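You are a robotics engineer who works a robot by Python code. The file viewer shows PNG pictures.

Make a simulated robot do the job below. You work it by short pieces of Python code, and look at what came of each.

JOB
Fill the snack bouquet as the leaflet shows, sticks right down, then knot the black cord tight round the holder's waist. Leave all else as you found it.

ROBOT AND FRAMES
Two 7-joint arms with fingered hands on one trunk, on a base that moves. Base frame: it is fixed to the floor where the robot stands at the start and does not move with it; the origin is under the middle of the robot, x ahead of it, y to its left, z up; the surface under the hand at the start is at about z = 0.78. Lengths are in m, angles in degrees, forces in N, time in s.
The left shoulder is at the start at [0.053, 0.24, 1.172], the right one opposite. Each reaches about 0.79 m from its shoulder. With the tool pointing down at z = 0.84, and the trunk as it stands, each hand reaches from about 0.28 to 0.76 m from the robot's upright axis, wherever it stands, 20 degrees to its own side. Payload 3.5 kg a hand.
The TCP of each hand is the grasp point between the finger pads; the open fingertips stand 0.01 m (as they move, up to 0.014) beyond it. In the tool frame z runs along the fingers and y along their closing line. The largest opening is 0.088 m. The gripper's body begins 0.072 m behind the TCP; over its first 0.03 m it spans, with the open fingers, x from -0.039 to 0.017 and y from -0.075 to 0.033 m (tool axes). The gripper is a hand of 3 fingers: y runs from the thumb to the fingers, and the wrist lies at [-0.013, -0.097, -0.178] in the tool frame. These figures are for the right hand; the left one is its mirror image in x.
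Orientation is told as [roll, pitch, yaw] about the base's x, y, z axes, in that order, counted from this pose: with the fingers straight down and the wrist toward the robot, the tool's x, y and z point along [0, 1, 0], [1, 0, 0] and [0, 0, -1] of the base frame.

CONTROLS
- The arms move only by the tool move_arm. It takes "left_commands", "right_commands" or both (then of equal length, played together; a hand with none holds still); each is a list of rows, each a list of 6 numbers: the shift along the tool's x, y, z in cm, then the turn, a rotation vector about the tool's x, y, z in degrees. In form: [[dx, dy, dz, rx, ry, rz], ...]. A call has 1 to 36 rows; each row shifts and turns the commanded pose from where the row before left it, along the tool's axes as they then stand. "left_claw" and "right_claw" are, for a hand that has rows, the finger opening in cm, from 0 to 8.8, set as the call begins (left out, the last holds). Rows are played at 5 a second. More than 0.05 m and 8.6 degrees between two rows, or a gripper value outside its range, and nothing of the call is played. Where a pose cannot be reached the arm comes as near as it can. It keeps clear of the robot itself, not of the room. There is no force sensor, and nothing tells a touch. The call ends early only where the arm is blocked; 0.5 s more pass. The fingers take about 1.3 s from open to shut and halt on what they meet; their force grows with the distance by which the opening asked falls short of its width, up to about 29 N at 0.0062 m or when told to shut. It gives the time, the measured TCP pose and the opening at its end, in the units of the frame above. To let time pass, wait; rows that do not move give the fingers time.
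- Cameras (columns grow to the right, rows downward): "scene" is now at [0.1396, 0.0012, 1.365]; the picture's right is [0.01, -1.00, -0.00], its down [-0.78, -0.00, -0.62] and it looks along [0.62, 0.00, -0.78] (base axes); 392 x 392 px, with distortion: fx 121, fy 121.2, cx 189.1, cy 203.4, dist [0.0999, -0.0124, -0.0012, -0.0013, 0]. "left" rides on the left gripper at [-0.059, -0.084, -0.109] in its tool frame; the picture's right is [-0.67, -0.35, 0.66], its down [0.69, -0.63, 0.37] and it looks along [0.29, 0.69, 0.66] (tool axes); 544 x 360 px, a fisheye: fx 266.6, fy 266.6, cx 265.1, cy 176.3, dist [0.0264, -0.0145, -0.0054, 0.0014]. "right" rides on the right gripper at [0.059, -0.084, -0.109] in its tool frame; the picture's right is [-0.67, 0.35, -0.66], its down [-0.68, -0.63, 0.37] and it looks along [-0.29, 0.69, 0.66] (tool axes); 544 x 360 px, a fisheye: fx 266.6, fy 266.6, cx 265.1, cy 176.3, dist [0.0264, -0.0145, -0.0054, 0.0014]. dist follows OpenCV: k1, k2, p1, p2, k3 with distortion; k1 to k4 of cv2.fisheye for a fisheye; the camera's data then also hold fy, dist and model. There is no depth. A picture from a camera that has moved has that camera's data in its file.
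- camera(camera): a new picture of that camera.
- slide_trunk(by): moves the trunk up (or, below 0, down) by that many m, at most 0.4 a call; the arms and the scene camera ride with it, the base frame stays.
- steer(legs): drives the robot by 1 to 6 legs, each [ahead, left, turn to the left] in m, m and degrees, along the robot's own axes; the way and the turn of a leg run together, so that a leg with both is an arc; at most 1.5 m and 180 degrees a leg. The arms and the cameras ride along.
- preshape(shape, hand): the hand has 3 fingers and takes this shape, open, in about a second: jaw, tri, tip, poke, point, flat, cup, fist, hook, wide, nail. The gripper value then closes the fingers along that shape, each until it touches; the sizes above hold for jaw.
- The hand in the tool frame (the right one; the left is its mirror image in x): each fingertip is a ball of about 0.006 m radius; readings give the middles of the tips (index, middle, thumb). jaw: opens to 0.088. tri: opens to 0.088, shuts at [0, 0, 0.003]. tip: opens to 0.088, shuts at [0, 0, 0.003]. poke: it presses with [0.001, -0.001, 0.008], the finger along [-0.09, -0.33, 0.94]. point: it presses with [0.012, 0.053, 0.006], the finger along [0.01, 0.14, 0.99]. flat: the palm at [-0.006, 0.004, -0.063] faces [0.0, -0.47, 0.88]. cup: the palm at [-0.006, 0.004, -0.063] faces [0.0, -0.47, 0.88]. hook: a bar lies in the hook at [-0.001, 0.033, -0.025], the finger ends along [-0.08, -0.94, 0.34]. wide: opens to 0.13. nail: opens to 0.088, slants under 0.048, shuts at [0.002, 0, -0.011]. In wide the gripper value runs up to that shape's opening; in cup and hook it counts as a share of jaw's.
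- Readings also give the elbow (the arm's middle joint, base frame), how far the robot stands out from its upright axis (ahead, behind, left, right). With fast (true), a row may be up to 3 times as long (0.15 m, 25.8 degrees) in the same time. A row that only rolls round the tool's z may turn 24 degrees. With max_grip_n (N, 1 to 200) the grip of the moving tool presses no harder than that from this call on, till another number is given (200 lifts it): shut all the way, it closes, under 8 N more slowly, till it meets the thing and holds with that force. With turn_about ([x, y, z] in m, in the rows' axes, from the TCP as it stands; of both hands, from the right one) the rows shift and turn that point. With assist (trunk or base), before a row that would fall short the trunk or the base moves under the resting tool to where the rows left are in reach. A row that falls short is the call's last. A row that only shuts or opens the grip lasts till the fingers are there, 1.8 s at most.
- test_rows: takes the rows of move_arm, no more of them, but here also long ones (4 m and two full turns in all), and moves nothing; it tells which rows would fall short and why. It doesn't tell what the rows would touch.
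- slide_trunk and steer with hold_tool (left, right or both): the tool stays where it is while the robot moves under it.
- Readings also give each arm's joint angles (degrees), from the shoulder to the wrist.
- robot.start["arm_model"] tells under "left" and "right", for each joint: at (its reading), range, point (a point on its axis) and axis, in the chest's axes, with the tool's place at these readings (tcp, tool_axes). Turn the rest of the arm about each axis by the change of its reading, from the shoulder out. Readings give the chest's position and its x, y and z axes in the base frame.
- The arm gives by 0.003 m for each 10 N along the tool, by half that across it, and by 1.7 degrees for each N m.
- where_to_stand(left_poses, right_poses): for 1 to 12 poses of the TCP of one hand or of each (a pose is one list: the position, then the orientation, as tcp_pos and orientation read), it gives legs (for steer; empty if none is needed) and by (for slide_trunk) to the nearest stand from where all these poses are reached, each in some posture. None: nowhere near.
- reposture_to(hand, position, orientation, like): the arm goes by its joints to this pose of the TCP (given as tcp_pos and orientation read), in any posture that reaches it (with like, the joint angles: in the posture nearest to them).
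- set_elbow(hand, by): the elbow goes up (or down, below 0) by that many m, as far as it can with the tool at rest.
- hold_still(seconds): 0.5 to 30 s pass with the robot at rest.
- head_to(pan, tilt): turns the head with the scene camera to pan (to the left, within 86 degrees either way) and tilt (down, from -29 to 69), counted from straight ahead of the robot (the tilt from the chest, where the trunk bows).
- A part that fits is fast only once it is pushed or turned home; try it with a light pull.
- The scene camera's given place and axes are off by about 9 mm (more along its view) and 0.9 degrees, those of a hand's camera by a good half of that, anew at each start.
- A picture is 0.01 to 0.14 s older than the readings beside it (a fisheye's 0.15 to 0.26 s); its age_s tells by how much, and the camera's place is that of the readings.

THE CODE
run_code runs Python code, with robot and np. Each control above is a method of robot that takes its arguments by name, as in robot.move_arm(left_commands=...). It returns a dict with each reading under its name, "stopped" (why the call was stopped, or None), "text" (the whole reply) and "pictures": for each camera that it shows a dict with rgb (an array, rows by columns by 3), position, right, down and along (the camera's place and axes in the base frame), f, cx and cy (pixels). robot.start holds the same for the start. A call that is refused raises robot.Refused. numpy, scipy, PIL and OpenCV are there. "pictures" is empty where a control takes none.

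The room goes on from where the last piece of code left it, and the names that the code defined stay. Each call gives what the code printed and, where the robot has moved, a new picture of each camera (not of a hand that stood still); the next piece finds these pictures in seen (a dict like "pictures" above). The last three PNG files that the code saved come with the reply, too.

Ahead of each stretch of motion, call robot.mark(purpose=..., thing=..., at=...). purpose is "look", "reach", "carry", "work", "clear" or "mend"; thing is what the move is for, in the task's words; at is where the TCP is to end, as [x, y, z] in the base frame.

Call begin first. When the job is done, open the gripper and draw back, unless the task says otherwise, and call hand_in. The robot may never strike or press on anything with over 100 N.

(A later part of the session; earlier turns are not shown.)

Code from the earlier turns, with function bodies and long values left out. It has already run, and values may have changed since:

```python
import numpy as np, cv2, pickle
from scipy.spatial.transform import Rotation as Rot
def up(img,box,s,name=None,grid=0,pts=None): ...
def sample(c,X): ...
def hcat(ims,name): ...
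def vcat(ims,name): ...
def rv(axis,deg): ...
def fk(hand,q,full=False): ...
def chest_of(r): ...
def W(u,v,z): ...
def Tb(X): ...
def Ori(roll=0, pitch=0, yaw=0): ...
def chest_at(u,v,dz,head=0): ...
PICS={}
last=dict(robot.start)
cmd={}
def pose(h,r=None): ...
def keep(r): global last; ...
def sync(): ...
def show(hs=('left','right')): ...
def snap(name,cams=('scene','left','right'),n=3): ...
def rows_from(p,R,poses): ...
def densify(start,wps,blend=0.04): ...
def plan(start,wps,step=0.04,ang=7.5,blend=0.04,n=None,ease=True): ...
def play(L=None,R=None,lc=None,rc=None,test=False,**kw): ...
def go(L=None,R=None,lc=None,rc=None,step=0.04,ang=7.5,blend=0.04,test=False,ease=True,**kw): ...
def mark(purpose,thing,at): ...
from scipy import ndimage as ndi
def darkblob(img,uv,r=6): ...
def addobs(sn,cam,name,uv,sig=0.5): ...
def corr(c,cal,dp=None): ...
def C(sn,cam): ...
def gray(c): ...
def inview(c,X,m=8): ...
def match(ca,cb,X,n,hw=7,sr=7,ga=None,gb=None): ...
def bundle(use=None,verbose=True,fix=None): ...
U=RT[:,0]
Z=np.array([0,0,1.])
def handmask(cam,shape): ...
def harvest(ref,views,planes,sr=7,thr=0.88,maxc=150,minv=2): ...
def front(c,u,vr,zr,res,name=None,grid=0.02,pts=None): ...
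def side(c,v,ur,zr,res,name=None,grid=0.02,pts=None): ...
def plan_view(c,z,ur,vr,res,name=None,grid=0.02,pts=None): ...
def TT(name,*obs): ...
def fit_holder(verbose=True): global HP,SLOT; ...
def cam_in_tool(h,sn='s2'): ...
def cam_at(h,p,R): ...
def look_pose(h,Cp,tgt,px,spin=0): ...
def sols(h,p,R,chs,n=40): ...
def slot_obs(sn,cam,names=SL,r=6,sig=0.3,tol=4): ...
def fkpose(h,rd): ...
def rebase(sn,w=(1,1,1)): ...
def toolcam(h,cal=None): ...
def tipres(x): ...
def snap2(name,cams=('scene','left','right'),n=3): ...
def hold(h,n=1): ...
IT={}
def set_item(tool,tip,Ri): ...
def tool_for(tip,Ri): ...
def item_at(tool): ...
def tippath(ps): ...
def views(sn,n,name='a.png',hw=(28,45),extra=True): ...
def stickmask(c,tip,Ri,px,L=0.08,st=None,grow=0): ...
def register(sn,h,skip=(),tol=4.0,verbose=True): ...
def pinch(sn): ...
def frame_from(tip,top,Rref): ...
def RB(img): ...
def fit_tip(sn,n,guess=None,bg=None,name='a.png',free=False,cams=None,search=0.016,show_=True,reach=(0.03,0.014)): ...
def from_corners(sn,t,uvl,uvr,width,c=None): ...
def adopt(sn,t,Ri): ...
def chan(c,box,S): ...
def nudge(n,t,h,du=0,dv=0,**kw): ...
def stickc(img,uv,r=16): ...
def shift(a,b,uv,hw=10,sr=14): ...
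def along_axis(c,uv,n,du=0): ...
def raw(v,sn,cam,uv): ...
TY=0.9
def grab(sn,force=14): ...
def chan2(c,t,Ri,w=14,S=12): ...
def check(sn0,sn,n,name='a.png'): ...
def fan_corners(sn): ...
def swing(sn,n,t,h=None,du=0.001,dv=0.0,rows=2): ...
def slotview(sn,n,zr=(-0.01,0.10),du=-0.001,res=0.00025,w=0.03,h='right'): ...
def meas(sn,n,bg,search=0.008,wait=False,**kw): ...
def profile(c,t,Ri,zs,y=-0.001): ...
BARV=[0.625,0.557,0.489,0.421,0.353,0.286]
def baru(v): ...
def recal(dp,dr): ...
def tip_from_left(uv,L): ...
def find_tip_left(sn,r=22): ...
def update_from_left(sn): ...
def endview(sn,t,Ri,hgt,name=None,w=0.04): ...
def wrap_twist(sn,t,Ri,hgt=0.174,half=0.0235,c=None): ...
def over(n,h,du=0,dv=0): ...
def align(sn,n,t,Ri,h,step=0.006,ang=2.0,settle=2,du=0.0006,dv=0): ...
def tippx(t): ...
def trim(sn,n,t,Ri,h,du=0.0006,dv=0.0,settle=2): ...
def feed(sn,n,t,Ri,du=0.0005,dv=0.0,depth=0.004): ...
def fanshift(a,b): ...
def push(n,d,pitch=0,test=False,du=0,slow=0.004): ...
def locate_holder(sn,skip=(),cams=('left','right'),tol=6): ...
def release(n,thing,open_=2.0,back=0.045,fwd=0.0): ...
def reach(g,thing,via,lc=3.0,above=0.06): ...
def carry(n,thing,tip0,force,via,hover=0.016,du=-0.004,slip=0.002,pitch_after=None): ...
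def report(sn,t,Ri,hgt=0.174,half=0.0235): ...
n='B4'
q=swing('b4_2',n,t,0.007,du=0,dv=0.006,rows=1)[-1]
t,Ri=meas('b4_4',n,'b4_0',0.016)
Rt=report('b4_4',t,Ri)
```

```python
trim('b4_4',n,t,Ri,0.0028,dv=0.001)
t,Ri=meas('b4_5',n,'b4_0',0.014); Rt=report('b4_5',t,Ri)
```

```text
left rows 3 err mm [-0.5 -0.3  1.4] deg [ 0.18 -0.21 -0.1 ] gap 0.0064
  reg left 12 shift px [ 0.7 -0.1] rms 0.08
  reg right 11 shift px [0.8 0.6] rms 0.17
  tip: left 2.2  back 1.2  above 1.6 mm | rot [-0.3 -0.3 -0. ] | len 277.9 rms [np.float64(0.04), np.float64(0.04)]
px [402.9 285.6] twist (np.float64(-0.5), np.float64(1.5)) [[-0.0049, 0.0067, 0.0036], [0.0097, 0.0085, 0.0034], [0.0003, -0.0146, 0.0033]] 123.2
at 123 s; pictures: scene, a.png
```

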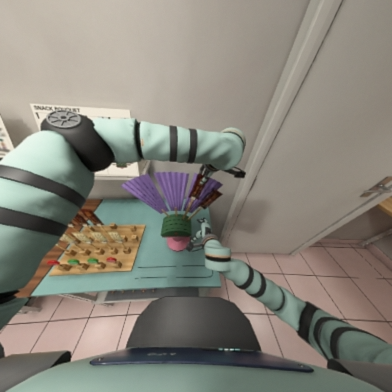

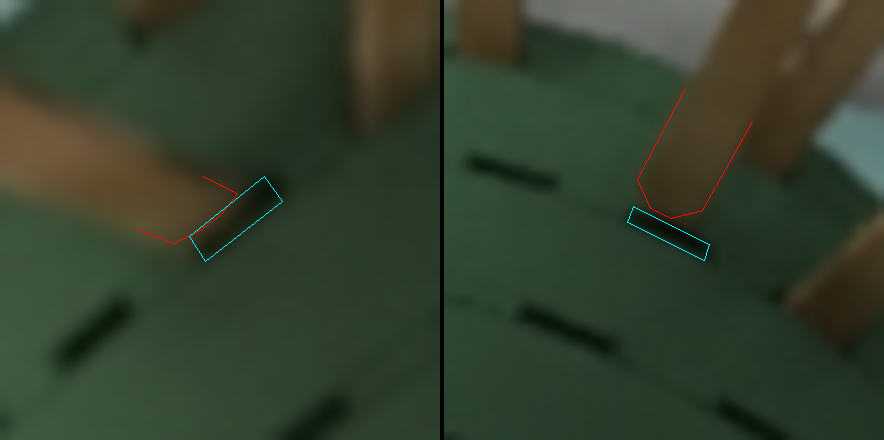

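```python
feed('b4_5',n,t,Ri,dv=0.0007); check('b4_5','b4_6',n)
```

```text
left rows 3 err mm [-2.2 -3.3  2.8] deg [ 0.01 -0.33 -0.2 ] gap 0.006
slip px [[-3.9, -2.7, 1.0], [1.3, 0.1, 0.9]] [[-0.0049, 0.0067, 0.0036], [0.0084, 0.0097, 0.0023], [-0.0002, -0.0137, 0.0016]]
at 124 s; pictures: scene, left, a.png
```

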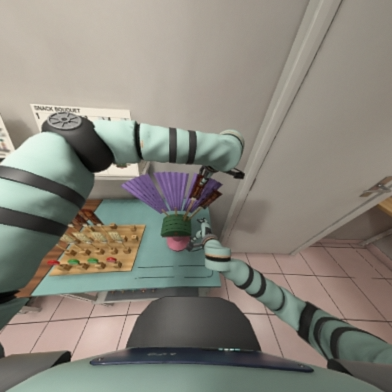

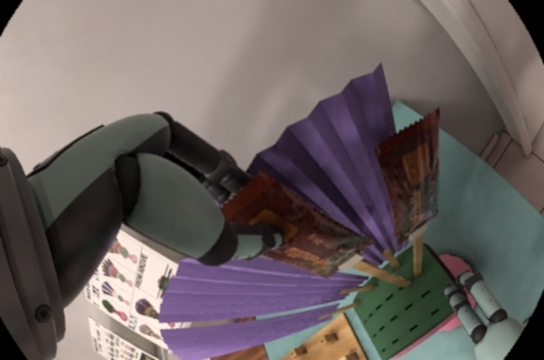

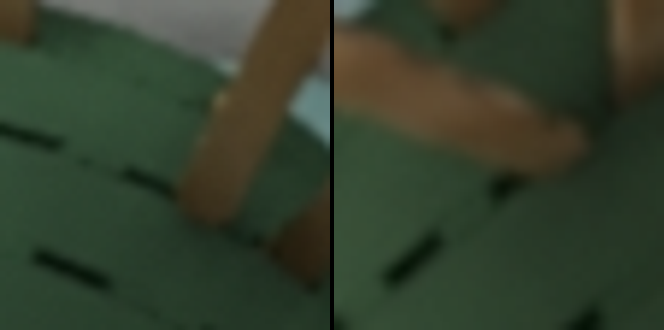

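```python
ax=SLOT[n][1][:,2]; p,R=cmd['left']; mark('mend','second wafer bar',p-ax*0.012)
play(L=[(p-ax*0.006,R),(p-ax*0.012,R)])
def series(k,tag):
    for i in range(k):
        r=keep(robot.hold_still(seconds=0.5)); c=robot.camera(camera='left')['pictures']['left']
        PICS['tmp']={'left':c}; uv,q=find_tip_left('tmp',r=14)
        sh=shift(PICS['b4_5']['left'],c,(347,264),hw=9,sr=12)
        print(tag,r['t'],'tip',uv.round(0),'clip shift',sh.round(2),r['left_finger_gap'],(np.array(r['left_fingertips'])*1000).round(1).tolist())
series(8,'6N')
```

```text
left rows 2 err mm [-2.  -1.5  0.9] deg [ 0.01 -0.33 -0.2 ] gap 0.0058
6N 125.6 tip [406. 285.] clip shift [0.16 1.25 0.91] 0.0058 [[-4.9, 6.7, 3.6], [8.4, 9.7, 2.3], [-0.2, -13.7, 1.6]]
6N 126.1 tip [406. 285.] clip shift [0.17 1.21 0.92] 0.0058 [[-4.9, 6.7, 3.6], [8.4, 9.7, 2.3], [-0.2, -13.7, 1.6]]
6N 126.6 tip [406. 285.] clip shift [0.22 1.25 0.92] 0.0058 [[-4.9, 6.7, 3.6], [8.4, 9.7, 2.3], [-0.2, -13.7, 1.6]]
6N 127.1 tip [406. 285.] clip shift [0.19 1.23 0.92] 0.0058 [[-4.9, 6.7, 3.6], [8.4, 9.7, 2.3], [-0.2, -13.7, 1.6]]
6N 127.6 tip [406. 285.] clip shift [0.18 1.23 0.92] 0.0058 [[-4.9, 6.7, 3.6], [8.4, 9.7, 2.3], [-0.2, -13.7, 1.6]]
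6N 128.1 tip [406. 285.] clip shift [0.17 1.22 0.92] 0.0058 [[-4.9, 6.7, 3.6], [8.4, 9.7, 2.3], [-0.2, -13.7, 1.6]]
6N 128.6 tip [406. 285.] clip shift [0.2  1.23 0.92] 0.0058 [[-4.9, 6.7, 3.6], [8.4, 9.7, 2.3], [-0.2, -13.7, 1.6]]
6N 129.1 tip [406. 285.] clip shift [0.17 1.21 0.92] 0.0058 [[-4.9, 6.7, 3.6], [8.4, 9.7, 2.3], [-0.2, -13.7, 1.6]]
at 129 s; pictures: scene, left
```

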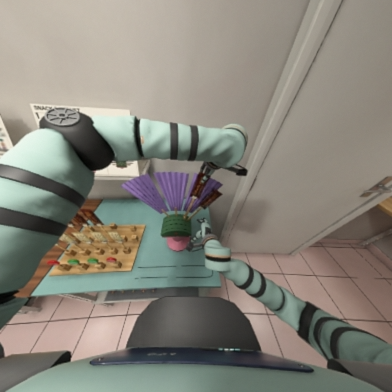

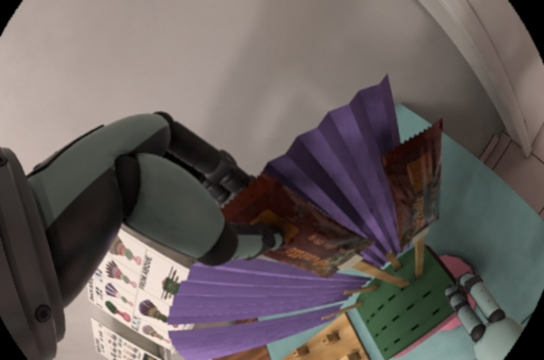

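```python
t,Ri=meas('b4_7',n,'b4_0',0.016,show_=False); Rt=report('b4_7',t,Ri)
mark('carry','second wafer bar',over(n,-0.04)[0])
align('b4_7',n,t,Rt,0.003,dv=0.0,step=0.004,ang=1)
t,Ri=meas('b4_8',n,'b4_0',0.012); Rt=report('b4_8',t,Ri)
```

```text
reg left 12 shift px [ 0.7 -0. ] rms 0.11
  reg right 11 shift px [-0.2 -0.8] rms 0.22
  tip: left -6.2  back -2.4  above 9.9 mm | rot [ 0.6 -1.8  0. ] | len 276.1 rms [np.float64(0.04), np.float64(0.12)]
px [406.8 284.8] twist (np.float64(0.5), np.float64(0.3)) [[-0.0049, 0.0067, 0.0036], [0.0084, 0.0097, 0.0023], [-0.0002, -0.0137, 0.0016]] 129.1
left rows 5 err mm [-2.5 -0.5  1.1] deg [-0.03  0.2   0.17] gap 0.0058
  reg left 13 shift px [0.4 0.2] rms 0.08
  reg right 11 shift px [-0.3 -0.7] rms 0.22
  tip: left -0.8  back -1.1  above 1.4 mm | rot [-0.  -0.2 -0.2] | len 277.4 rms [np.float64(0.05), np.float64(0.04)]
px [407.2 284.3] twist (np.float64(0.0), np.float64(0.9)) [[-0.0049, 0.0067, 0.0036], [0.0083, 0.0089, 0.0044], [-0.0002, -0.0137, 0.0016]] 130.3
at 130 s; pictures: scene, left, a.png
```

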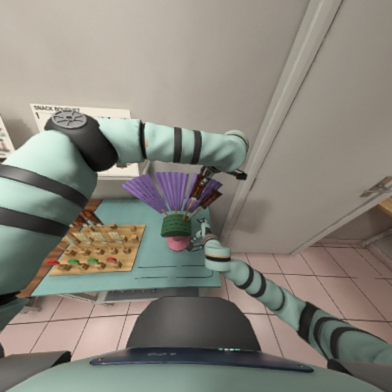

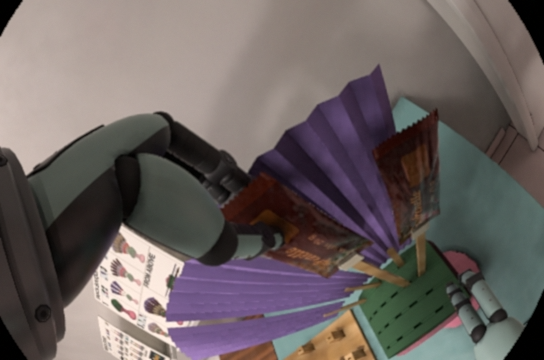

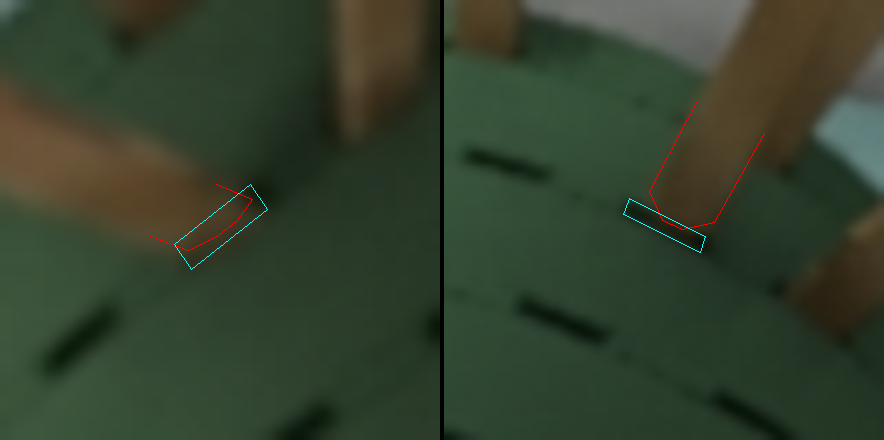

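```python
t,Ri=meas('b4_9',n,'b4_0',0.012,wait=True); Rt=report('b4_9',t,Ri)
```

```text
reg left 12 shift px [0.3 0.3] rms 0.13
  reg right 11 shift px [-0.3 -0.8] rms 0.23
  tip: left -0.9  back -1.0  above 0.9 mm | rot [-0.1 -0.2 -0.2] | len 277.9 rms [np.float64(0.04), np.float64(0.04)]
px [407.3 284.4] twist (np.float64(1.0), np.float64(0.9)) [[-0.0049, 0.0067, 0.0036], [0.0083, 0.0089, 0.0044], [-0.0002, -0.0137, 0.0016]] 130.8
at 131 s; pictures: scene, a.png
```

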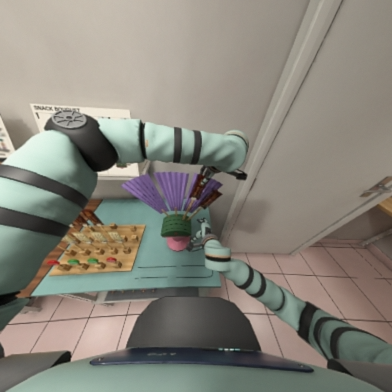

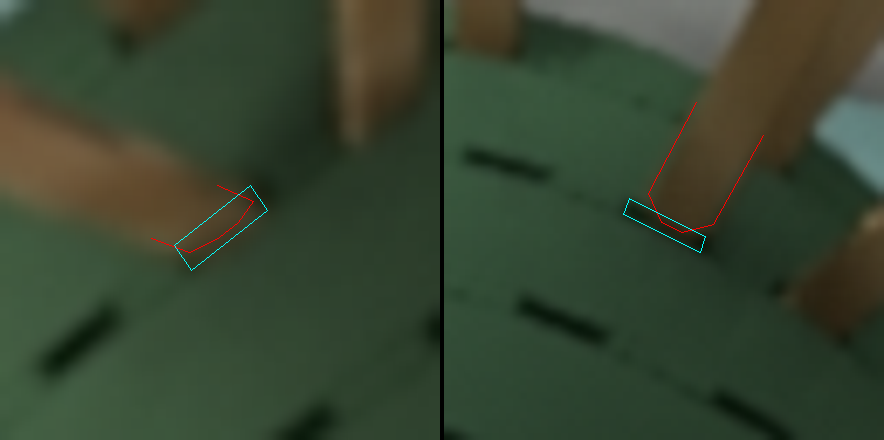

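```python
def feed(sn,n,t,Ri,du=0.0005,dv=0.0,depth=0.004):
    set_item(PICS[sn]['left']['tool'],t,Ri); e,Rs,a=SLOT[n]; ax=Rs[:,2]; h=(e-t)@ax
    p,R=swing(sn,n,t,None,du=du,dv=dv,rows=1)[-1]
    rows=[(p+ax*max(-0.0003,h-0.003),R),(p+ax*max(0,h-0.0017),R),(p+ax*(h+0.0005),R),(p+ax*(h+depth),R)]
    play(L=rows); IT['depth']=depth
feed('b4_9',n,t,Ri,du=0.0005,dv=0.0003); check('b4_9','b4_10',n)
```

```text
left rows 4 err mm [-1.5 -0.3  0.3] deg [-0.19 -0.11  0.28] gap 0.0058
slip px [[-3.9, -2.2, 1.0], [0.1, 0.2, 1.0]] [[-0.0049, 0.0067, 0.0036], [0.0083, 0.0089, 0.0044], [-0.0002, -0.0137, 0.0016]]
at 132 s; pictures: scene, left, a.png
```

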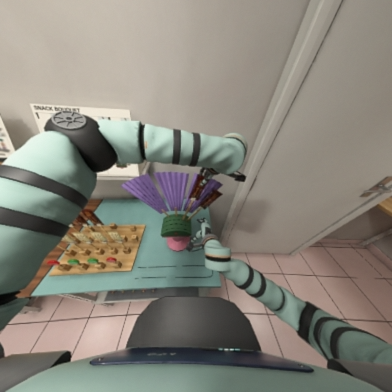

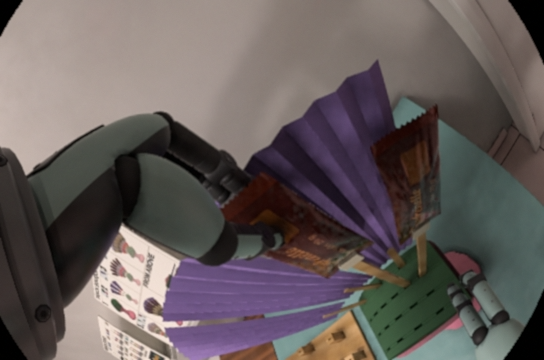

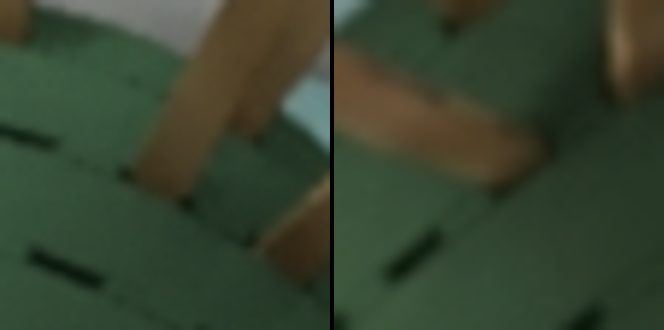

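```python
def seat(sn,n,thing,pitch=12,d=0.040,zr=(-0.01,0.16)):
    ax=SLOT[n][1][:,2]; mark('work',thing+', stick right down',cmd['left'][0]+ax*d)
    push(n,d,pitch); s=snap2(sn,('left','right'),n=2); locate_holder(sn,skip=(n,))
    hcat([slotview(sn,n,zr,res=0.0004),up(s['right']['rgb'],(20,0,400,260),1.6)],'a.png')
seat('b4_11',n,'second wafer bar')
```

```text
left rows 6 err mm [-1.1 -1.4  3. ] deg [ 0.19 -0.35 -0.03] gap 0.0058
holder moved (mm,mm,deg) [-0.14 -0.64  0.03] {'left': 6, 'right': 11} now [ 0.1 10.9] 1.86
at 134 s; pictures: scene, left, a.png
```

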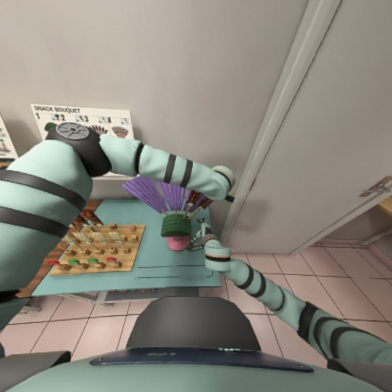

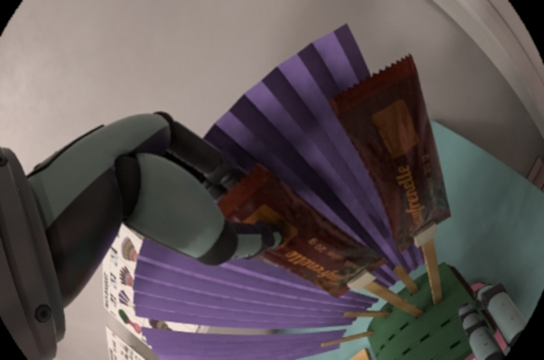

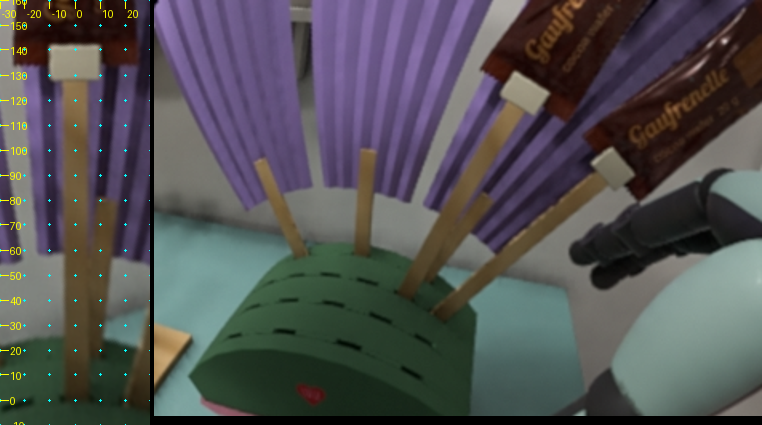

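```python
lib9=r'''
def carry(n,thing,tip0,via,force=(8,6),hover=0.016,du=0.0,dv=0.003,slip=0.003,pitch_after=None,gap=(0.003,0.02)):
    play(L=hold('left'),lc=0,max_grip_n=force[0]); print('tips',last['left_fingertips'])
    assert gap[0]<=last['left_finger_gap']<=gap[1],'gap'
    p,R=cmd['left']; set_item(cmd['left'],tip0-Z*slip,Ori(0,0,TY))
    if pitch_after is not None:
        cur=np.degrees(np.arcsin(-IT['t'][1]/np.linalg.norm(IT['t']))); Q=rv([1,0,0],pitch_after-cur); IT['t']=Q@IT['t']; IT['R']=Q@IT['R']
    mark('carry',thing,over(n,-0.04)[0])
    up_=[(p+Z*z,R) for z in (0.004,0.014,0.030,0.050)]
    wps=[(p+Z*0.07,R)]+[tool_for(W(*q[:3]),Ori(q[3],0,TY)) for q in via]+[over(n,hover,du=du,dv=dv)]
    ps=plan(up_[-1],wps,step=0.038,blend=0.05)
    if force[1]!=force[0]:
        play(L=up_); r=play(L=ps,max_grip_n=force[1])
    else: r=play(L=up_+ps)
    assert not r['stopped']
def place(tag,n,bg,hgt=0.174,half=0.0235,maxit=5,first=0.03,twist=True,k0=0):
    L0=np.linalg.norm(IT['t']); srch=first
    for k in range(k0,k0+maxit):
        sn='%s_%d'%(tag,k+1); t,Ri=meas(sn,n,bg,srch,wait=True)
        tw=wrap_twist(sn,t,Ri,hgt,half)[0] if twist else 0
        e,Rs,a=SLOT[n]; d=(t-e)@Rs*1000; Rt=Ri@rv([0,0,1],tw); ang=np.degrees(Rot.from_matrix(Rs.T@Rt).as_rotvec())
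        print('  px',tippx(t),'twist',tw,'t',last['t']); IT['last']=(sn,t,Ri)
        if max(IT['rms'])>0.22 or abs(np.linalg.norm(t-pinch(sn))-L0)>0.012: print('UNSURE'); return False
        if abs(d[0])<3 and abs(d[1]-0.5)<2.0 and -d[2]<6 and abs(ang[2])<7:
            if -d[2]<0.3: print('TOUCHING'); return False
            feed(sn,n,t,Ri); check(sn,tag+'_in',n,name='b.png'); return True
        if -d[2]>7 or abs(ang[2])>4 or np.hypot(d[0],d[1])>12: align(sn,n,t,Rt,0.004,step=0.006,ang=1.5,settle=0)
        else: trim(sn,n,t,Ri,0.003,settle=0)
        srch=0.016
    return False
def clip_height(sn,n,z0,rng=0.012):
    c=register(sn,'right',skip=(n,),verbose=False); e,Rs,a=SLOT[n]; zs=np.arange(z0-rng,z0+rng,0.0003); best=None
    for x in np.arange(-0.008,0.0081,0.002):
        X=e-Rs[:,1]*0.001-zs[:,None,None]*Rs[:,2]+(x+np.linspace(-0.003,0.003,5))[None,:,None]*Rs[:,0]; f=sample(c,X).astype(float).mean(1)
        g=ndi.gaussian_filter1d(np.log((f[:,2]+3)/(f[:,0]+3))*(f.sum(1)>0),3,order=1); i=np.argmax(g)
        if best is None or g[i]>best[0]: best=(g[i],zs[i])
    return best[1]
'''
open('lib9.py','w').write(lib9); exec(lib9)
s7=open('lib7.py').read().replace("    IT['cs']=cs\n","    IT['cs']=cs; IT['rms']=[float(np.sqrt((r**2).mean())) for r in res(t,setup(t))]\n"); open('lib7.py','w').write(s7); exec(s7)
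print('clip',clip_height('b4_11','B4',0.128),clip_height('b4_11','B5',0.128))
IT['probe']=((0.62,0),)
def next_bar(prev,n,i,word,via_out,via_in,roll=0):
    p,R=release(prev,'wafer bar'); v=BARV[i]; g=(W(baru(v),v,1.066),Ori(roll,4,TY))
    reach(g,word+' wafer bar',[(p+Z*0.025-U*0.015,R)]+via_out); tag=n.lower()
    s=snap2(tag+'_0',n=2); c=C(tag+'_0','left')
    carry(n,word+' wafer bar',W(baru(v),v,0.794),via_in,pitch_after=3.5,du=0.001)
    return place(tag,n,tag+'_0')
n='B3'
next_bar('B4',n,3,'third',[(W(-0.025,0.05,1.29),Ori(3,8,TY)),(W(-0.025,0.27,1.22),Ori(0,4,TY))],[(-0.018,0.27,0.97,0),(-0.02,0.13,1.025,2),(-0.006,0.04,1.025,5)])
```

```text
clip 0.12799999999999978 0.1282999999999998
left rows 5 err mm [-0.4  0.2  0.7] deg [ 0.21 -0.15  0.07] gap 0.0208
left rows 17 err mm [-2.1 -1.4  2. ] deg [-0.   0.1 -0.1] gap 0.0289
left rows 1 err mm [-2.2 -1.6  2.1] deg [-0.   0.1 -0.1] gap 0.0087
tips [[-0.0039, 0.0092, 0.0028], [0.0087, 0.0093, 0.0045], [-0.0005, -0.013, 0.0014]]
left rows 4 err mm [ 0.3 -0.2  1. ] deg [ 0.   0.  -0.1] gap 0.0067
left rows 16 err mm [ 1.1 -1.4  1.8] deg [-0.15  0.17 -0.04] gap 0.0075
  reg left 12 shift px [-0.  -0.3] rms 0.1
  reg right 10 shift px [-1.2 -0.2] rms 0.16
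  tip: left 0.1  back -0.6  above 16.6 mm | rot [-0.2 -0.4  0.1] | len 276.1 rms [np.float64(0.03), np.float64(0.13)]
  px [401.  275.5] twist -5.0 t 146.8
left rows 4 err mm [ 0.7 -1.4  2.1] deg [-0.12  0.22 -0.14] gap 0.0076
  reg left 12 shift px [-0.4  0. ] rms 0.14
  reg right 10 shift px [-1.3 -0.3] rms 0.19
  tip: left -0.5  back -0.6  above 1.5 mm | rot [-0.3 -0.1 -0.1] | len 278.3 rms [np.float64(0.03), np.float64(0.05)]
  px [401.3 275.3] twist 1.0 t 148.6
left rows 4 err mm [ 0.4 -0.2  0.6] deg [-0.06 -0.06  0.1 ] gap 0.0076
slip px [[0.3, 0.1, 1.0]] [[-0.0047, 0.0081, 0.0031], [0.0085, 0.0083, 0.0037], [-0.0001, -0.0131, 0.0016]]
at 150 s; pictures: scene, left, a.png, b.png
```

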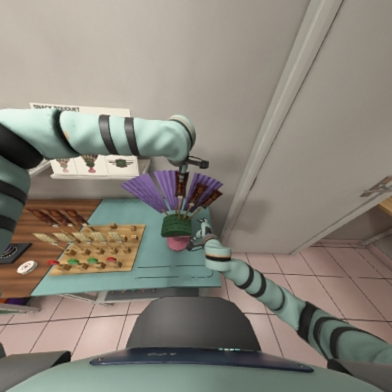

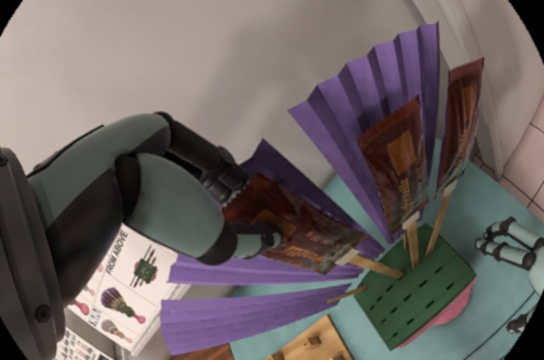

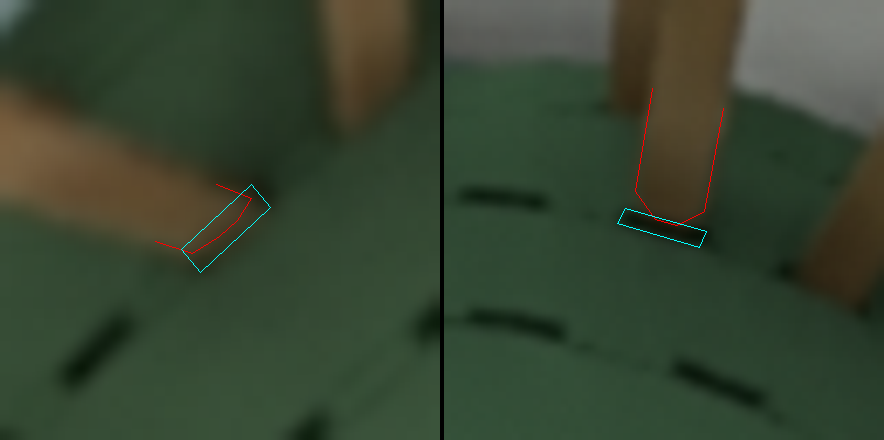

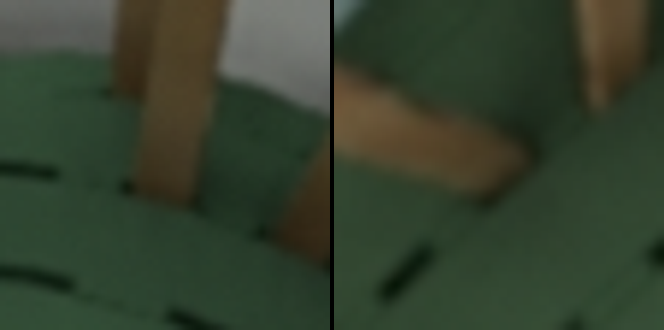

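```python
s9=open('lib9.py').read().replace("align(sn,n,t,Rt,0.004,","align(sn,n,t,Rt,0.005,").replace("-d[2]<6 and","-d[2]<6.5 and"); open('lib9.py','w').write(s9); exec(s9)
def seat(n,thing,z0,pitch=12,d=0.040):
    sn=n.lower()+'_down'; ax=SLOT[n][1][:,2]; mark('work',thing+', stick right down',cmd['left'][0]+ax*d)
    push(n,d,pitch); s=snap2(sn,('left','right'),n=2); locate_holder(sn,skip=(n,)); h=clip_height(sn,n,z0); print('clip height',round(h,4))
    if abs(h-z0)>0.002:
        hcat([slotview(sn,n,(-0.01,z0+0.03),res=0.0004),up(s['right']['rgb'],(20,0,400,260),1.6)],'a.png'); raise SystemExit('not down?')
seat('B3','third wafer bar',0.128)
n='B2'
next_bar('B3',n,2,'fourth',[(W(-0.025,0.12,1.29),Ori(0,8,TY)),(W(-0.025,0.33,1.21),Ori(0,4,TY))],[(-0.018,0.28,0.97,0),(-0.02,0.15,1.025,-3),(-0.006,0.06,1.022,-6)])
```

```text
left rows 6 err mm [ 1.6 -1.5  4.7] deg [-0.11 -0.15 -0.23] gap 0.0083
holder moved (mm,mm,deg) [ 0.37  0.49 -0.06] {'left': 9, 'right': 10} now [ 0.5 11.4] 1.8
clip height 0.1283
left rows 5 err mm [-0.  -2.3  0.3] deg [-0.08  0.15 -0.13] gap 0.0196
left rows 17 err mm [ 1.1 -0.7  3. ] deg [ 0.   0.  -0.1] gap 0.0296
left rows 1 err mm [ 1.  -0.9  3.5] deg [0. 0. 0.] gap 0.0063
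tips [[-0.0056, 0.0083, 0.004], [0.0104, 0.0093, 0.0032], [0.0001, -0.0111, 0.003]]
left rows 4 err mm [-0.4 -1.   2.5] deg [0. 0. 0.] gap 0.0057
left rows 15 err mm [ 0.4 -0.2 -0.1] deg [-0.26  0.07  0.06] gap 0.0055
  reg left 10 shift px [-0.1  0.4] rms 0.15
  reg right 9 shift px [-0.6 -0.3] rms 0.27
  tip: left 8.9  back -8.3  above 12.4 mm | rot [ 1.5  1.1 -0. ] | len 278.9 rms [np.float64(0.05), np.float64(0.1)]
  px [399.6 283.8] twist -1.5 t 164.4
left rows 2 err mm [0.8 0.5 1.1] deg [-0.14 -0.02 -0.02] gap 0.0055
  reg left 11 shift px [-0.2  0.6] rms 0.18
  reg right 9 shift px [-0.4 -0.3] rms 0.18
  tip: left 0.3  back 2.1  above 5.7 mm | rot [-0.6  0.2  0. ] | len 278.5 rms [np.float64(0.06), np.float64(0.06)]
  px [398.8 283.9] twist 0.5 t 165.6
left rows 4 err mm [ 0.8 -1.5  1.8] deg [-0.06 -0.34  0.02] gap 0.0055
slip px [[0.0, -0.1, 1.0]] [[-0.0047, 0.0082, 0.0042], [0.0091, 0.0092, 0.0024], [-0.0011, -0.0121, 0.0036]]
at 167 s; pictures: scene, left, a.png, b.png
```

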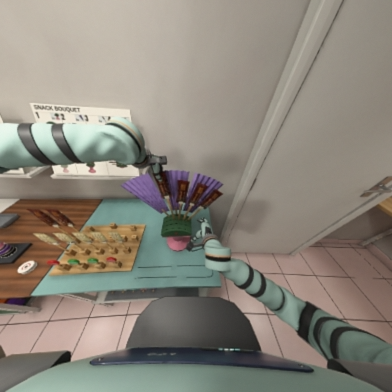

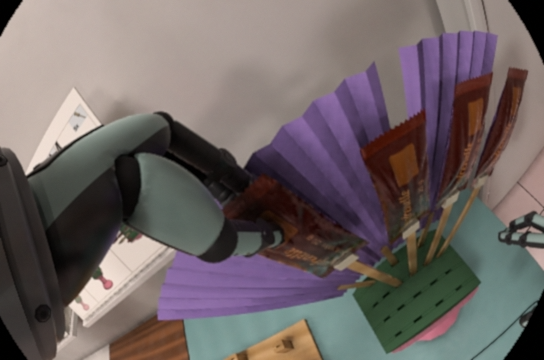

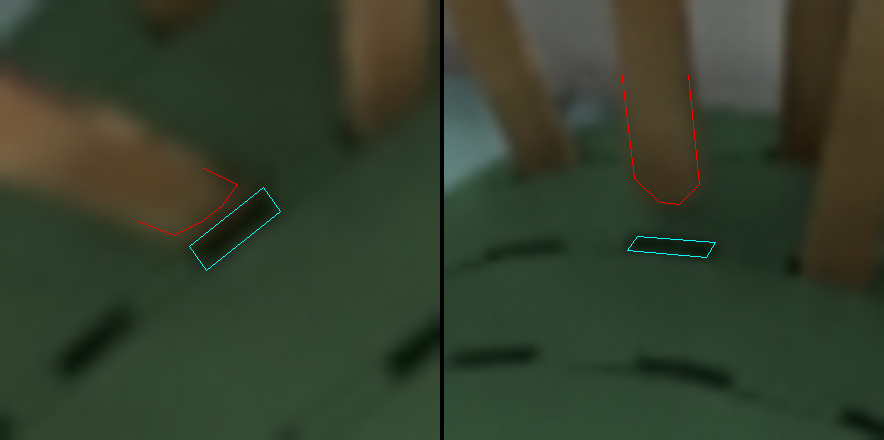

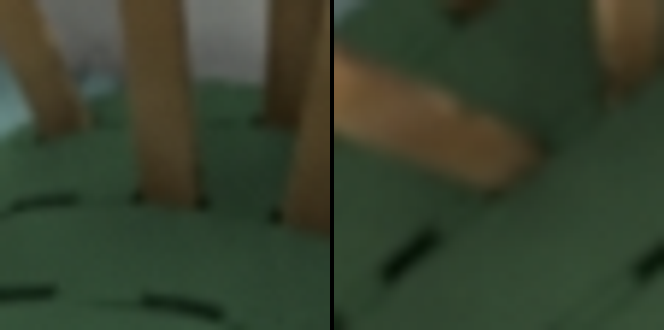

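```python
seat('B2','fourth wafer bar',0.128,d=0.039)
recal((0.3,-0.9,1.6),(0,0,0))
n='B1'
next_bar('B2',n,1,'fifth',[(W(-0.025,0.2,1.28),Ori(0,8,TY)),(W(-0.02,0.42,1.19),Ori(2,4,TY))],[(-0.018,0.30,0.96,-4),(-0.018,0.17,1.012,-12),(-0.004,0.085,1.012,-18)],roll=3)
```

```text
left rows 5 err mm [-0.8  0.   2.1] deg [-0.03 -0.25 -0.14] gap 0.0055
holder moved (mm,mm,deg) [-0.78  0.12  0.19] {'left': 8, 'right': 9} now [-0.3 11.6] 1.99
clip height 0.128
left rows 5 err mm [-1.5  0.1 -0.7] deg [ 0.06 -0.14 -0.21] gap 0.0195
left rows 16 err mm [-1.3  0.3 -1.4] deg [-0.1  -0.31 -0.1 ] gap 0.0294
left rows 1 err mm [-1.3  0.3 -1.1] deg [-0.1  -0.31 -0.1 ] gap 0.0092
tips [[-0.005, 0.0081, 0.0045], [0.0086, 0.0098, 0.0031], [-0.0006, -0.0128, 0.0031]]
left rows 4 err mm [-1.6  0.4 -0.7] deg [-0.1  -0.31 -0.1 ] gap 0.0081
left rows 14 err mm [-0.7 -1.   0.4] deg [ 0.12 -0.05 -0.27] gap 0.0082
  reg left 9 shift px [-1.  -0.5] rms 0.08
  reg right 8 shift px [ 0.2 -1.2] rms 0.15
  tip: left 13.0  back -6.6  above 16.5 mm | rot [ 1.   2.1 -0.2] | len 273.9 rms [np.float64(0.05), np.float64(0.08)]
  px [404.1 276.9] twist 0.0 t 180.1
left rows 2 err mm [-0.8 -0.1 -0.2] deg [ 0.05 -0.05 -0.07] gap 0.0082
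  reg left 10 shift px [-1.  -0.1] rms 0.11
  reg right 8 shift px [-0.1 -1.3] rms 0.19
  tip: left 1.0  back -0.7  above 4.7 mm | rot [-0.2  0.2  0.3] | len 275.1 rms [np.float64(0.06), np.float64(0.11)]
  px [403.8 277.5] twist 0.5 t 181.4
left rows 4 err mm [-1.5  0.9  2.1] deg [-0.31 -0.35 -0.1 ] gap 0.0073
slip px [[-0.9, -1.8, 1.0]] [[-0.0062, 0.0093, 0.0032], [0.0086, 0.0098, 0.0031], [0.0, -0.0134, 0.0033]]
at 183 s; pictures: scene, left, a.png, b.png
```

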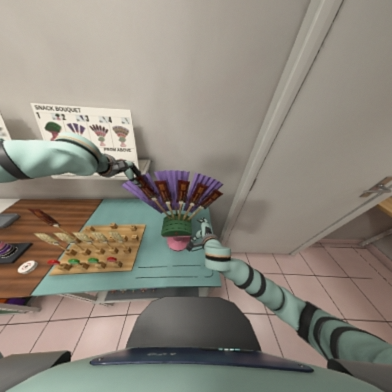

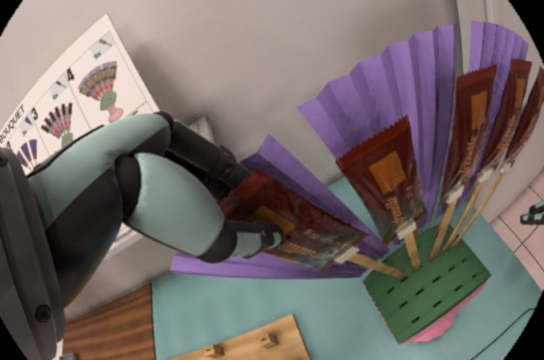

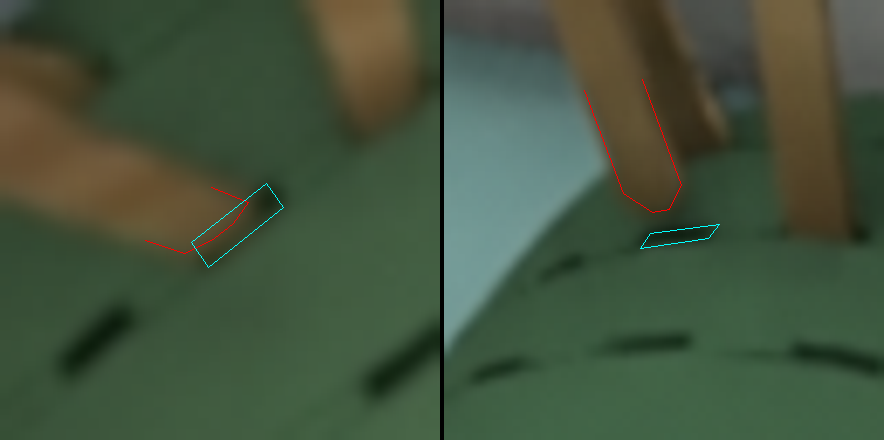

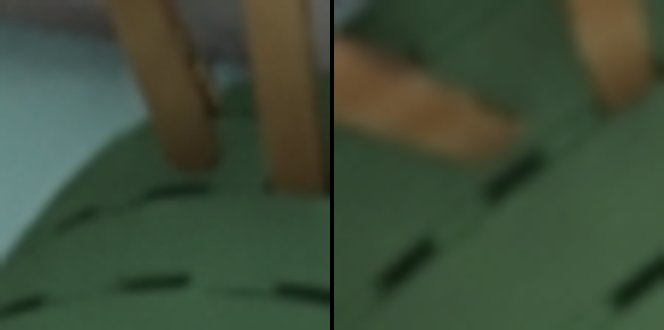

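```python
def retry(n,thing,tag,bg,lift=0.007,**kw):
    ax=SLOT[n][1][:,2]; p,R=cmd['left']; mark('mend',thing,p-ax*lift); play(L=[(p-ax*lift,R)])
    mark('carry',thing,over(n,-0.04)[0]); return place(tag,n,bg,first=0.018,k0=10,**kw)
retry('B1','fifth wafer bar','b1','b1_0')
```

```text
left rows 1 err mm [-1.   0.8 -0.3] deg [-0.22 -0.14  0.01] gap 0.0072
  reg left 10 shift px [-0.2 -0.4] rms 0.08
  reg right 8 shift px [-0.2 -0.9] rms 0.21
  tip: left 2.7  back 6.8  above 3.1 mm | rot [-2.   0.4  0.3] | len 274.7 rms [np.float64(0.06), np.float64(0.14)]
  px [399.7 275.5] twist -2.5 t 184.3
left rows 1 err mm [ 0.3 -1.1 -0.5] deg [-0.38 -0.27 -0.21] gap 0.0072
  reg left 10 shift px [-0.2 -0.4] rms 0.12
  reg right 8 shift px [-0.3 -0.8] rms 0.13
  tip: left -0.5  back 2.3  above 2.4 mm | rot [-0.8  0.   0.5] | len 274.9 rms [np.float64(0.06), np.float64(0.1)]
  px [399.4 275.6] twist -2.5 t 185.3
left rows 4 err mm [-0.9 -0.2 -0.2] deg [ 0.21 -0.09 -0.14] gap 0.0072
slip px [[0.2, -0.3, 1.0]] [[-0.0062, 0.0093, 0.0032], [0.0086, 0.0098, 0.0031], [0.0, -0.0134, 0.0033]]
at 187 s; pictures: scene, a.png, b.png
```

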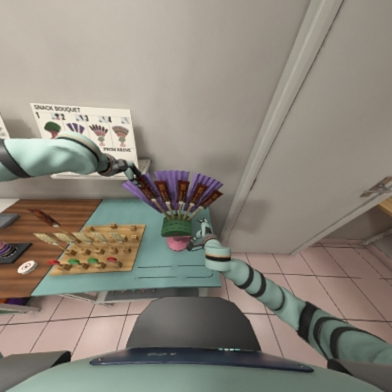

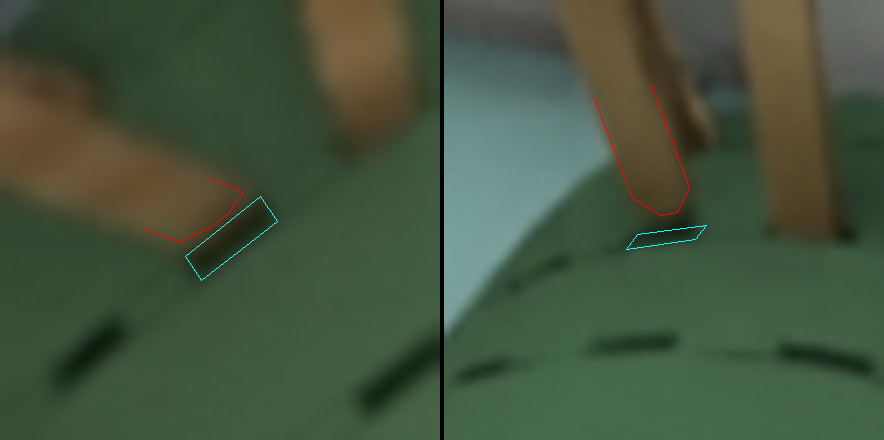

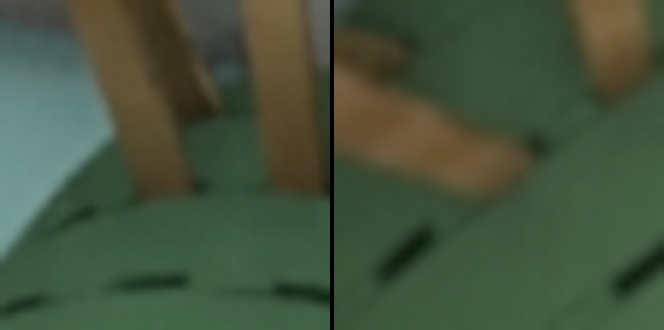

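```python
seat('B1','fifth wafer bar',0.128,d=0.039)
n='B0'
next_bar('B1',n,0,'last',[(W(-0.025,0.27,1.255),Ori(-8,8,TY)),(W(-0.015,0.5,1.17),Ori(6,4,TY))],[(-0.018,0.33,0.93,-8),(-0.016,0.19,0.995,-22),(-0.002,0.11,1.0,-31)],roll=8)
```

```text
left rows 5 err mm [-2.2  2.1  1.4] deg [ 0.18 -0.16  0.05] gap 0.0096
holder moved (mm,mm,deg) [-0.5   0.26 -0.17] {'left': 9, 'right': 8} now [-0.8 11.8] 1.82
clip height 0.1277
left rows 5 err mm [ 2.2  0.3 -0.2] deg [ 0.07 -0.07  0.12] gap 0.0172
left rows 16 err mm [ 0.2  1.  -1.5] deg [ 0.08 -0.14 -0.14] gap 0.0286
left rows 1 err mm [ 0.2  1.  -1.5] deg [ 0.08 -0.14 -0.14] gap 0.0095
tips [[-0.0048, 0.0104, 0.0032], [0.0098, 0.009, 0.003], [-0.0001, -0.0128, 0.0032]]
left rows 4 err mm [ 1.1 -1.4 -0.4] deg [ 0.08 -0.14 -0.14] gap 0.0086
left rows 14 err mm [-0.5  0.1  0.9] deg [ 0.08  0.09 -0.02] gap 0.0089
  reg left 8 shift px [-0.  -0.9] rms 0.16
  reg right 8 shift px [ 0.8 -0.7] rms 0.13
  tip: left 10.5  back -7.3  above 18.8 mm | rot [1.2 1.6 0.1] | len 272.9 rms [np.float64(0.11), np.float64(0.11)]
  px [419.2 263.5] twist -6.0 t 200.6
left rows 5 err mm [0.3 0.3 1.2] deg [ 0.03 -0.16 -0.13] gap 0.0086
  reg left 8 shift px [-0.2 -0.8] rms 0.12
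  reg right 8 shift px [ 0.7 -0.6] rms 0.16
  tip: left 0.9  back 3.4  above 4.4 mm | rot [-0.8  0.3  0.1] | len 273.2 rms [np.float64(0.09), np.float64(0.07)]
  px [417.6 263.9] twist 2.0 t 202.6
left rows 1 err mm [ 0.8 -0.4 -1.9] deg [ 0.25 -0.06  0.19] gap 0.0086
  reg left 8 shift px [-0.5 -0.6] rms 0.13
  reg right 8 shift px [ 0.7 -0.6] rms 0.15
  tip: left 1.3  back 1.0  above 3.2 mm | rot [-0.3  0.2 -0.2] | len 271.5 rms [np.float64(0.08), np.float64(0.08)]
  px [417.3 263.7] twist 1.5 t 203.6
left rows 4 err mm [-1.   2.5  2.7] deg [ 0.13 -0.44 -0.  ] gap 0.0087
slip px [[-0.6, -0.9, 1.0]] [[-0.0045, 0.0103, 0.0032], [0.0089, 0.0088, 0.0035], [0.0009, -0.0127, 0.0028]]
at 205 s; pictures: scene, left, a.png, b.png
```

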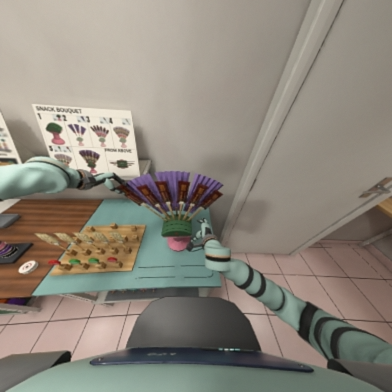

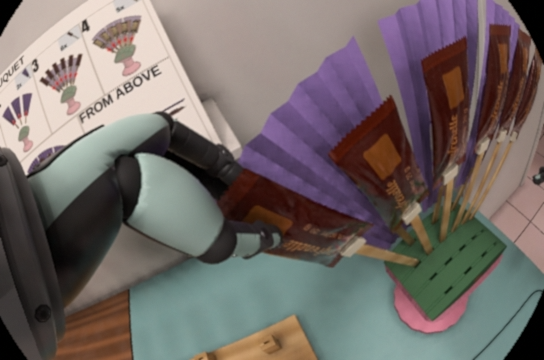

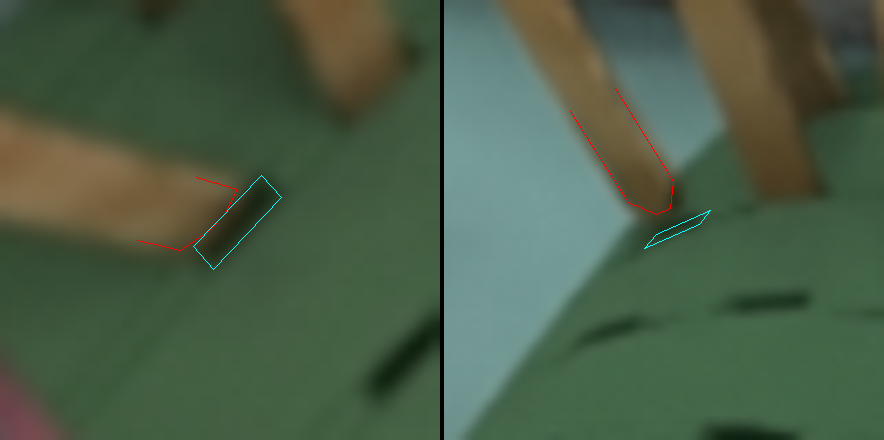

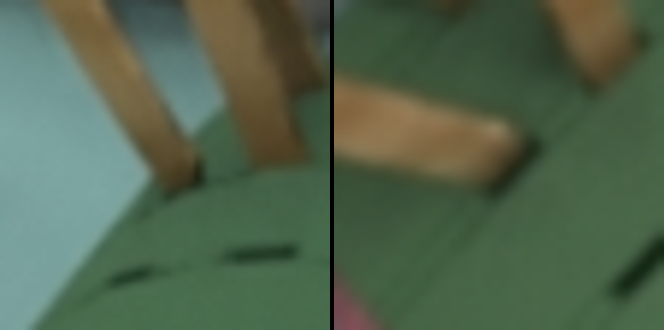

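```python
t,Ri=fit_tip('b0_in',n,bg='b0_0',search=0.006,show_=False)
s9=open('lib9.py').read().replace("feed(sn,n,t,Ri); check","feed(sn,n,t,Ri,du=IT.get('du',0.0003)); check").replace("abs(d[1]-0.5)<2.0","abs(d[1]-0.3)<2.0"); open('lib9.py','w').write(s9); exec(s9)
IT['du']=0.0
retry('B0','last wafer bar','b0','b0_0',lift=0.0065)
```

```text
reg left 7 shift px [-0.3 -0.6] rms 0.08
  reg right 8 shift px [-0.2 -1. ] rms 0.15
  tip: left 0.1  back 2.2  above 0.6 mm | rot [-0.9 -0.2  0.1] | len 271.8 rms [np.float64(0.08), np.float64(0.08)]
left rows 1 err mm [-0.5 -0.1 -0.4] deg [ 0.14 -0.14 -0.  ] gap 0.0085
  reg left 7 shift px [-0.3 -1. ] rms 0.09
  reg right 8 shift px [ 0.1 -0.3] rms 0.12
  tip: left 3.6  back 3.0  above 2.0 mm | rot [-0.9  0.7  0. ] | len 272.9 rms [np.float64(0.08), np.float64(0.07)]
  px [413.7 263.9] twist 0.5 t 206.3
left rows 1 err mm [-0.6 -0.5 -0.9] deg [0.32 0.16 0.19] gap 0.0085
  reg left 8 shift px [-0.2 -0.9] rms 0.15
  reg right 8 shift px [ 0.3 -0.4] rms 0.12
  tip: left 1.3  back 0.6  above 2.4 mm | rot [-0.3  0.2 -0.3] | len 272.7 rms [np.float64(0.09), np.float64(0.08)]
  px [413.6 264.1] twist 0.5 t 207.7
left rows 4 err mm [-0.5 -0.2 -0.1] deg [-0.1   0.08 -0.32] gap 0.0085
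slip px [[-0.1, 0.1, 1.0]] [[-0.0045, 0.0103, 0.0032], [0.0092, 0.0102, 0.0033], [0.0009, -0.0127, 0.0028]]
at 209 s; pictures: scene, a.png, b.png
```

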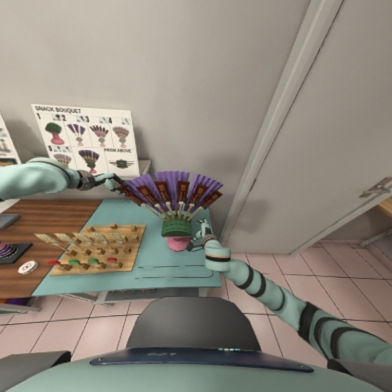

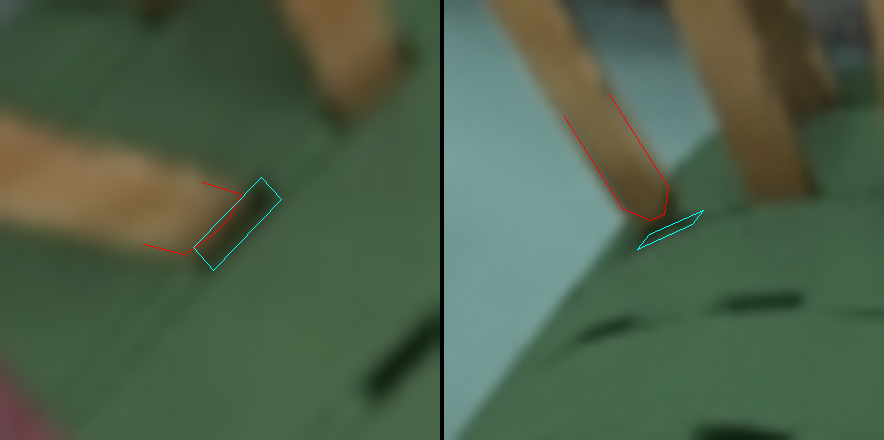

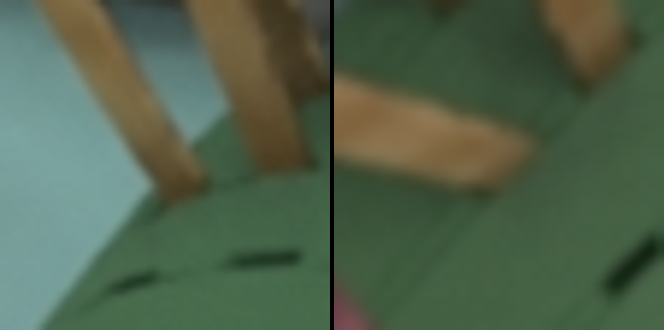

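```python
seat('B0','last wafer bar',0.128,d=0.039)
vcat([front(C(*v),-0.081,(0.25,0.66),(0.88,1.04),0.0004,grid=0.02) for v in (('s0','right'),('s1','left'),('s0','left'))],'a.png')
vcat([plan_view(C(sn,'left'),1.015,(-0.11,-0.05),(0.25,0.66),0.0004,grid=0.01) for sn in ('b4_0','b3_0','b2_0','b1_0','b0_0')],'b.png')
```

```text
left rows 5 err mm [-2.7  1.8  2.2] deg [-0.16 -0.23 -0.02] gap 0.0087
holder moved (mm,mm,deg) [ 0.21 -0.24 -0.  ] {'left': 8, 'right': 8} now [-0.6 11.6] 1.82
clip height 0.1283
at 210 s; pictures: scene, left, a.png, b.png
```

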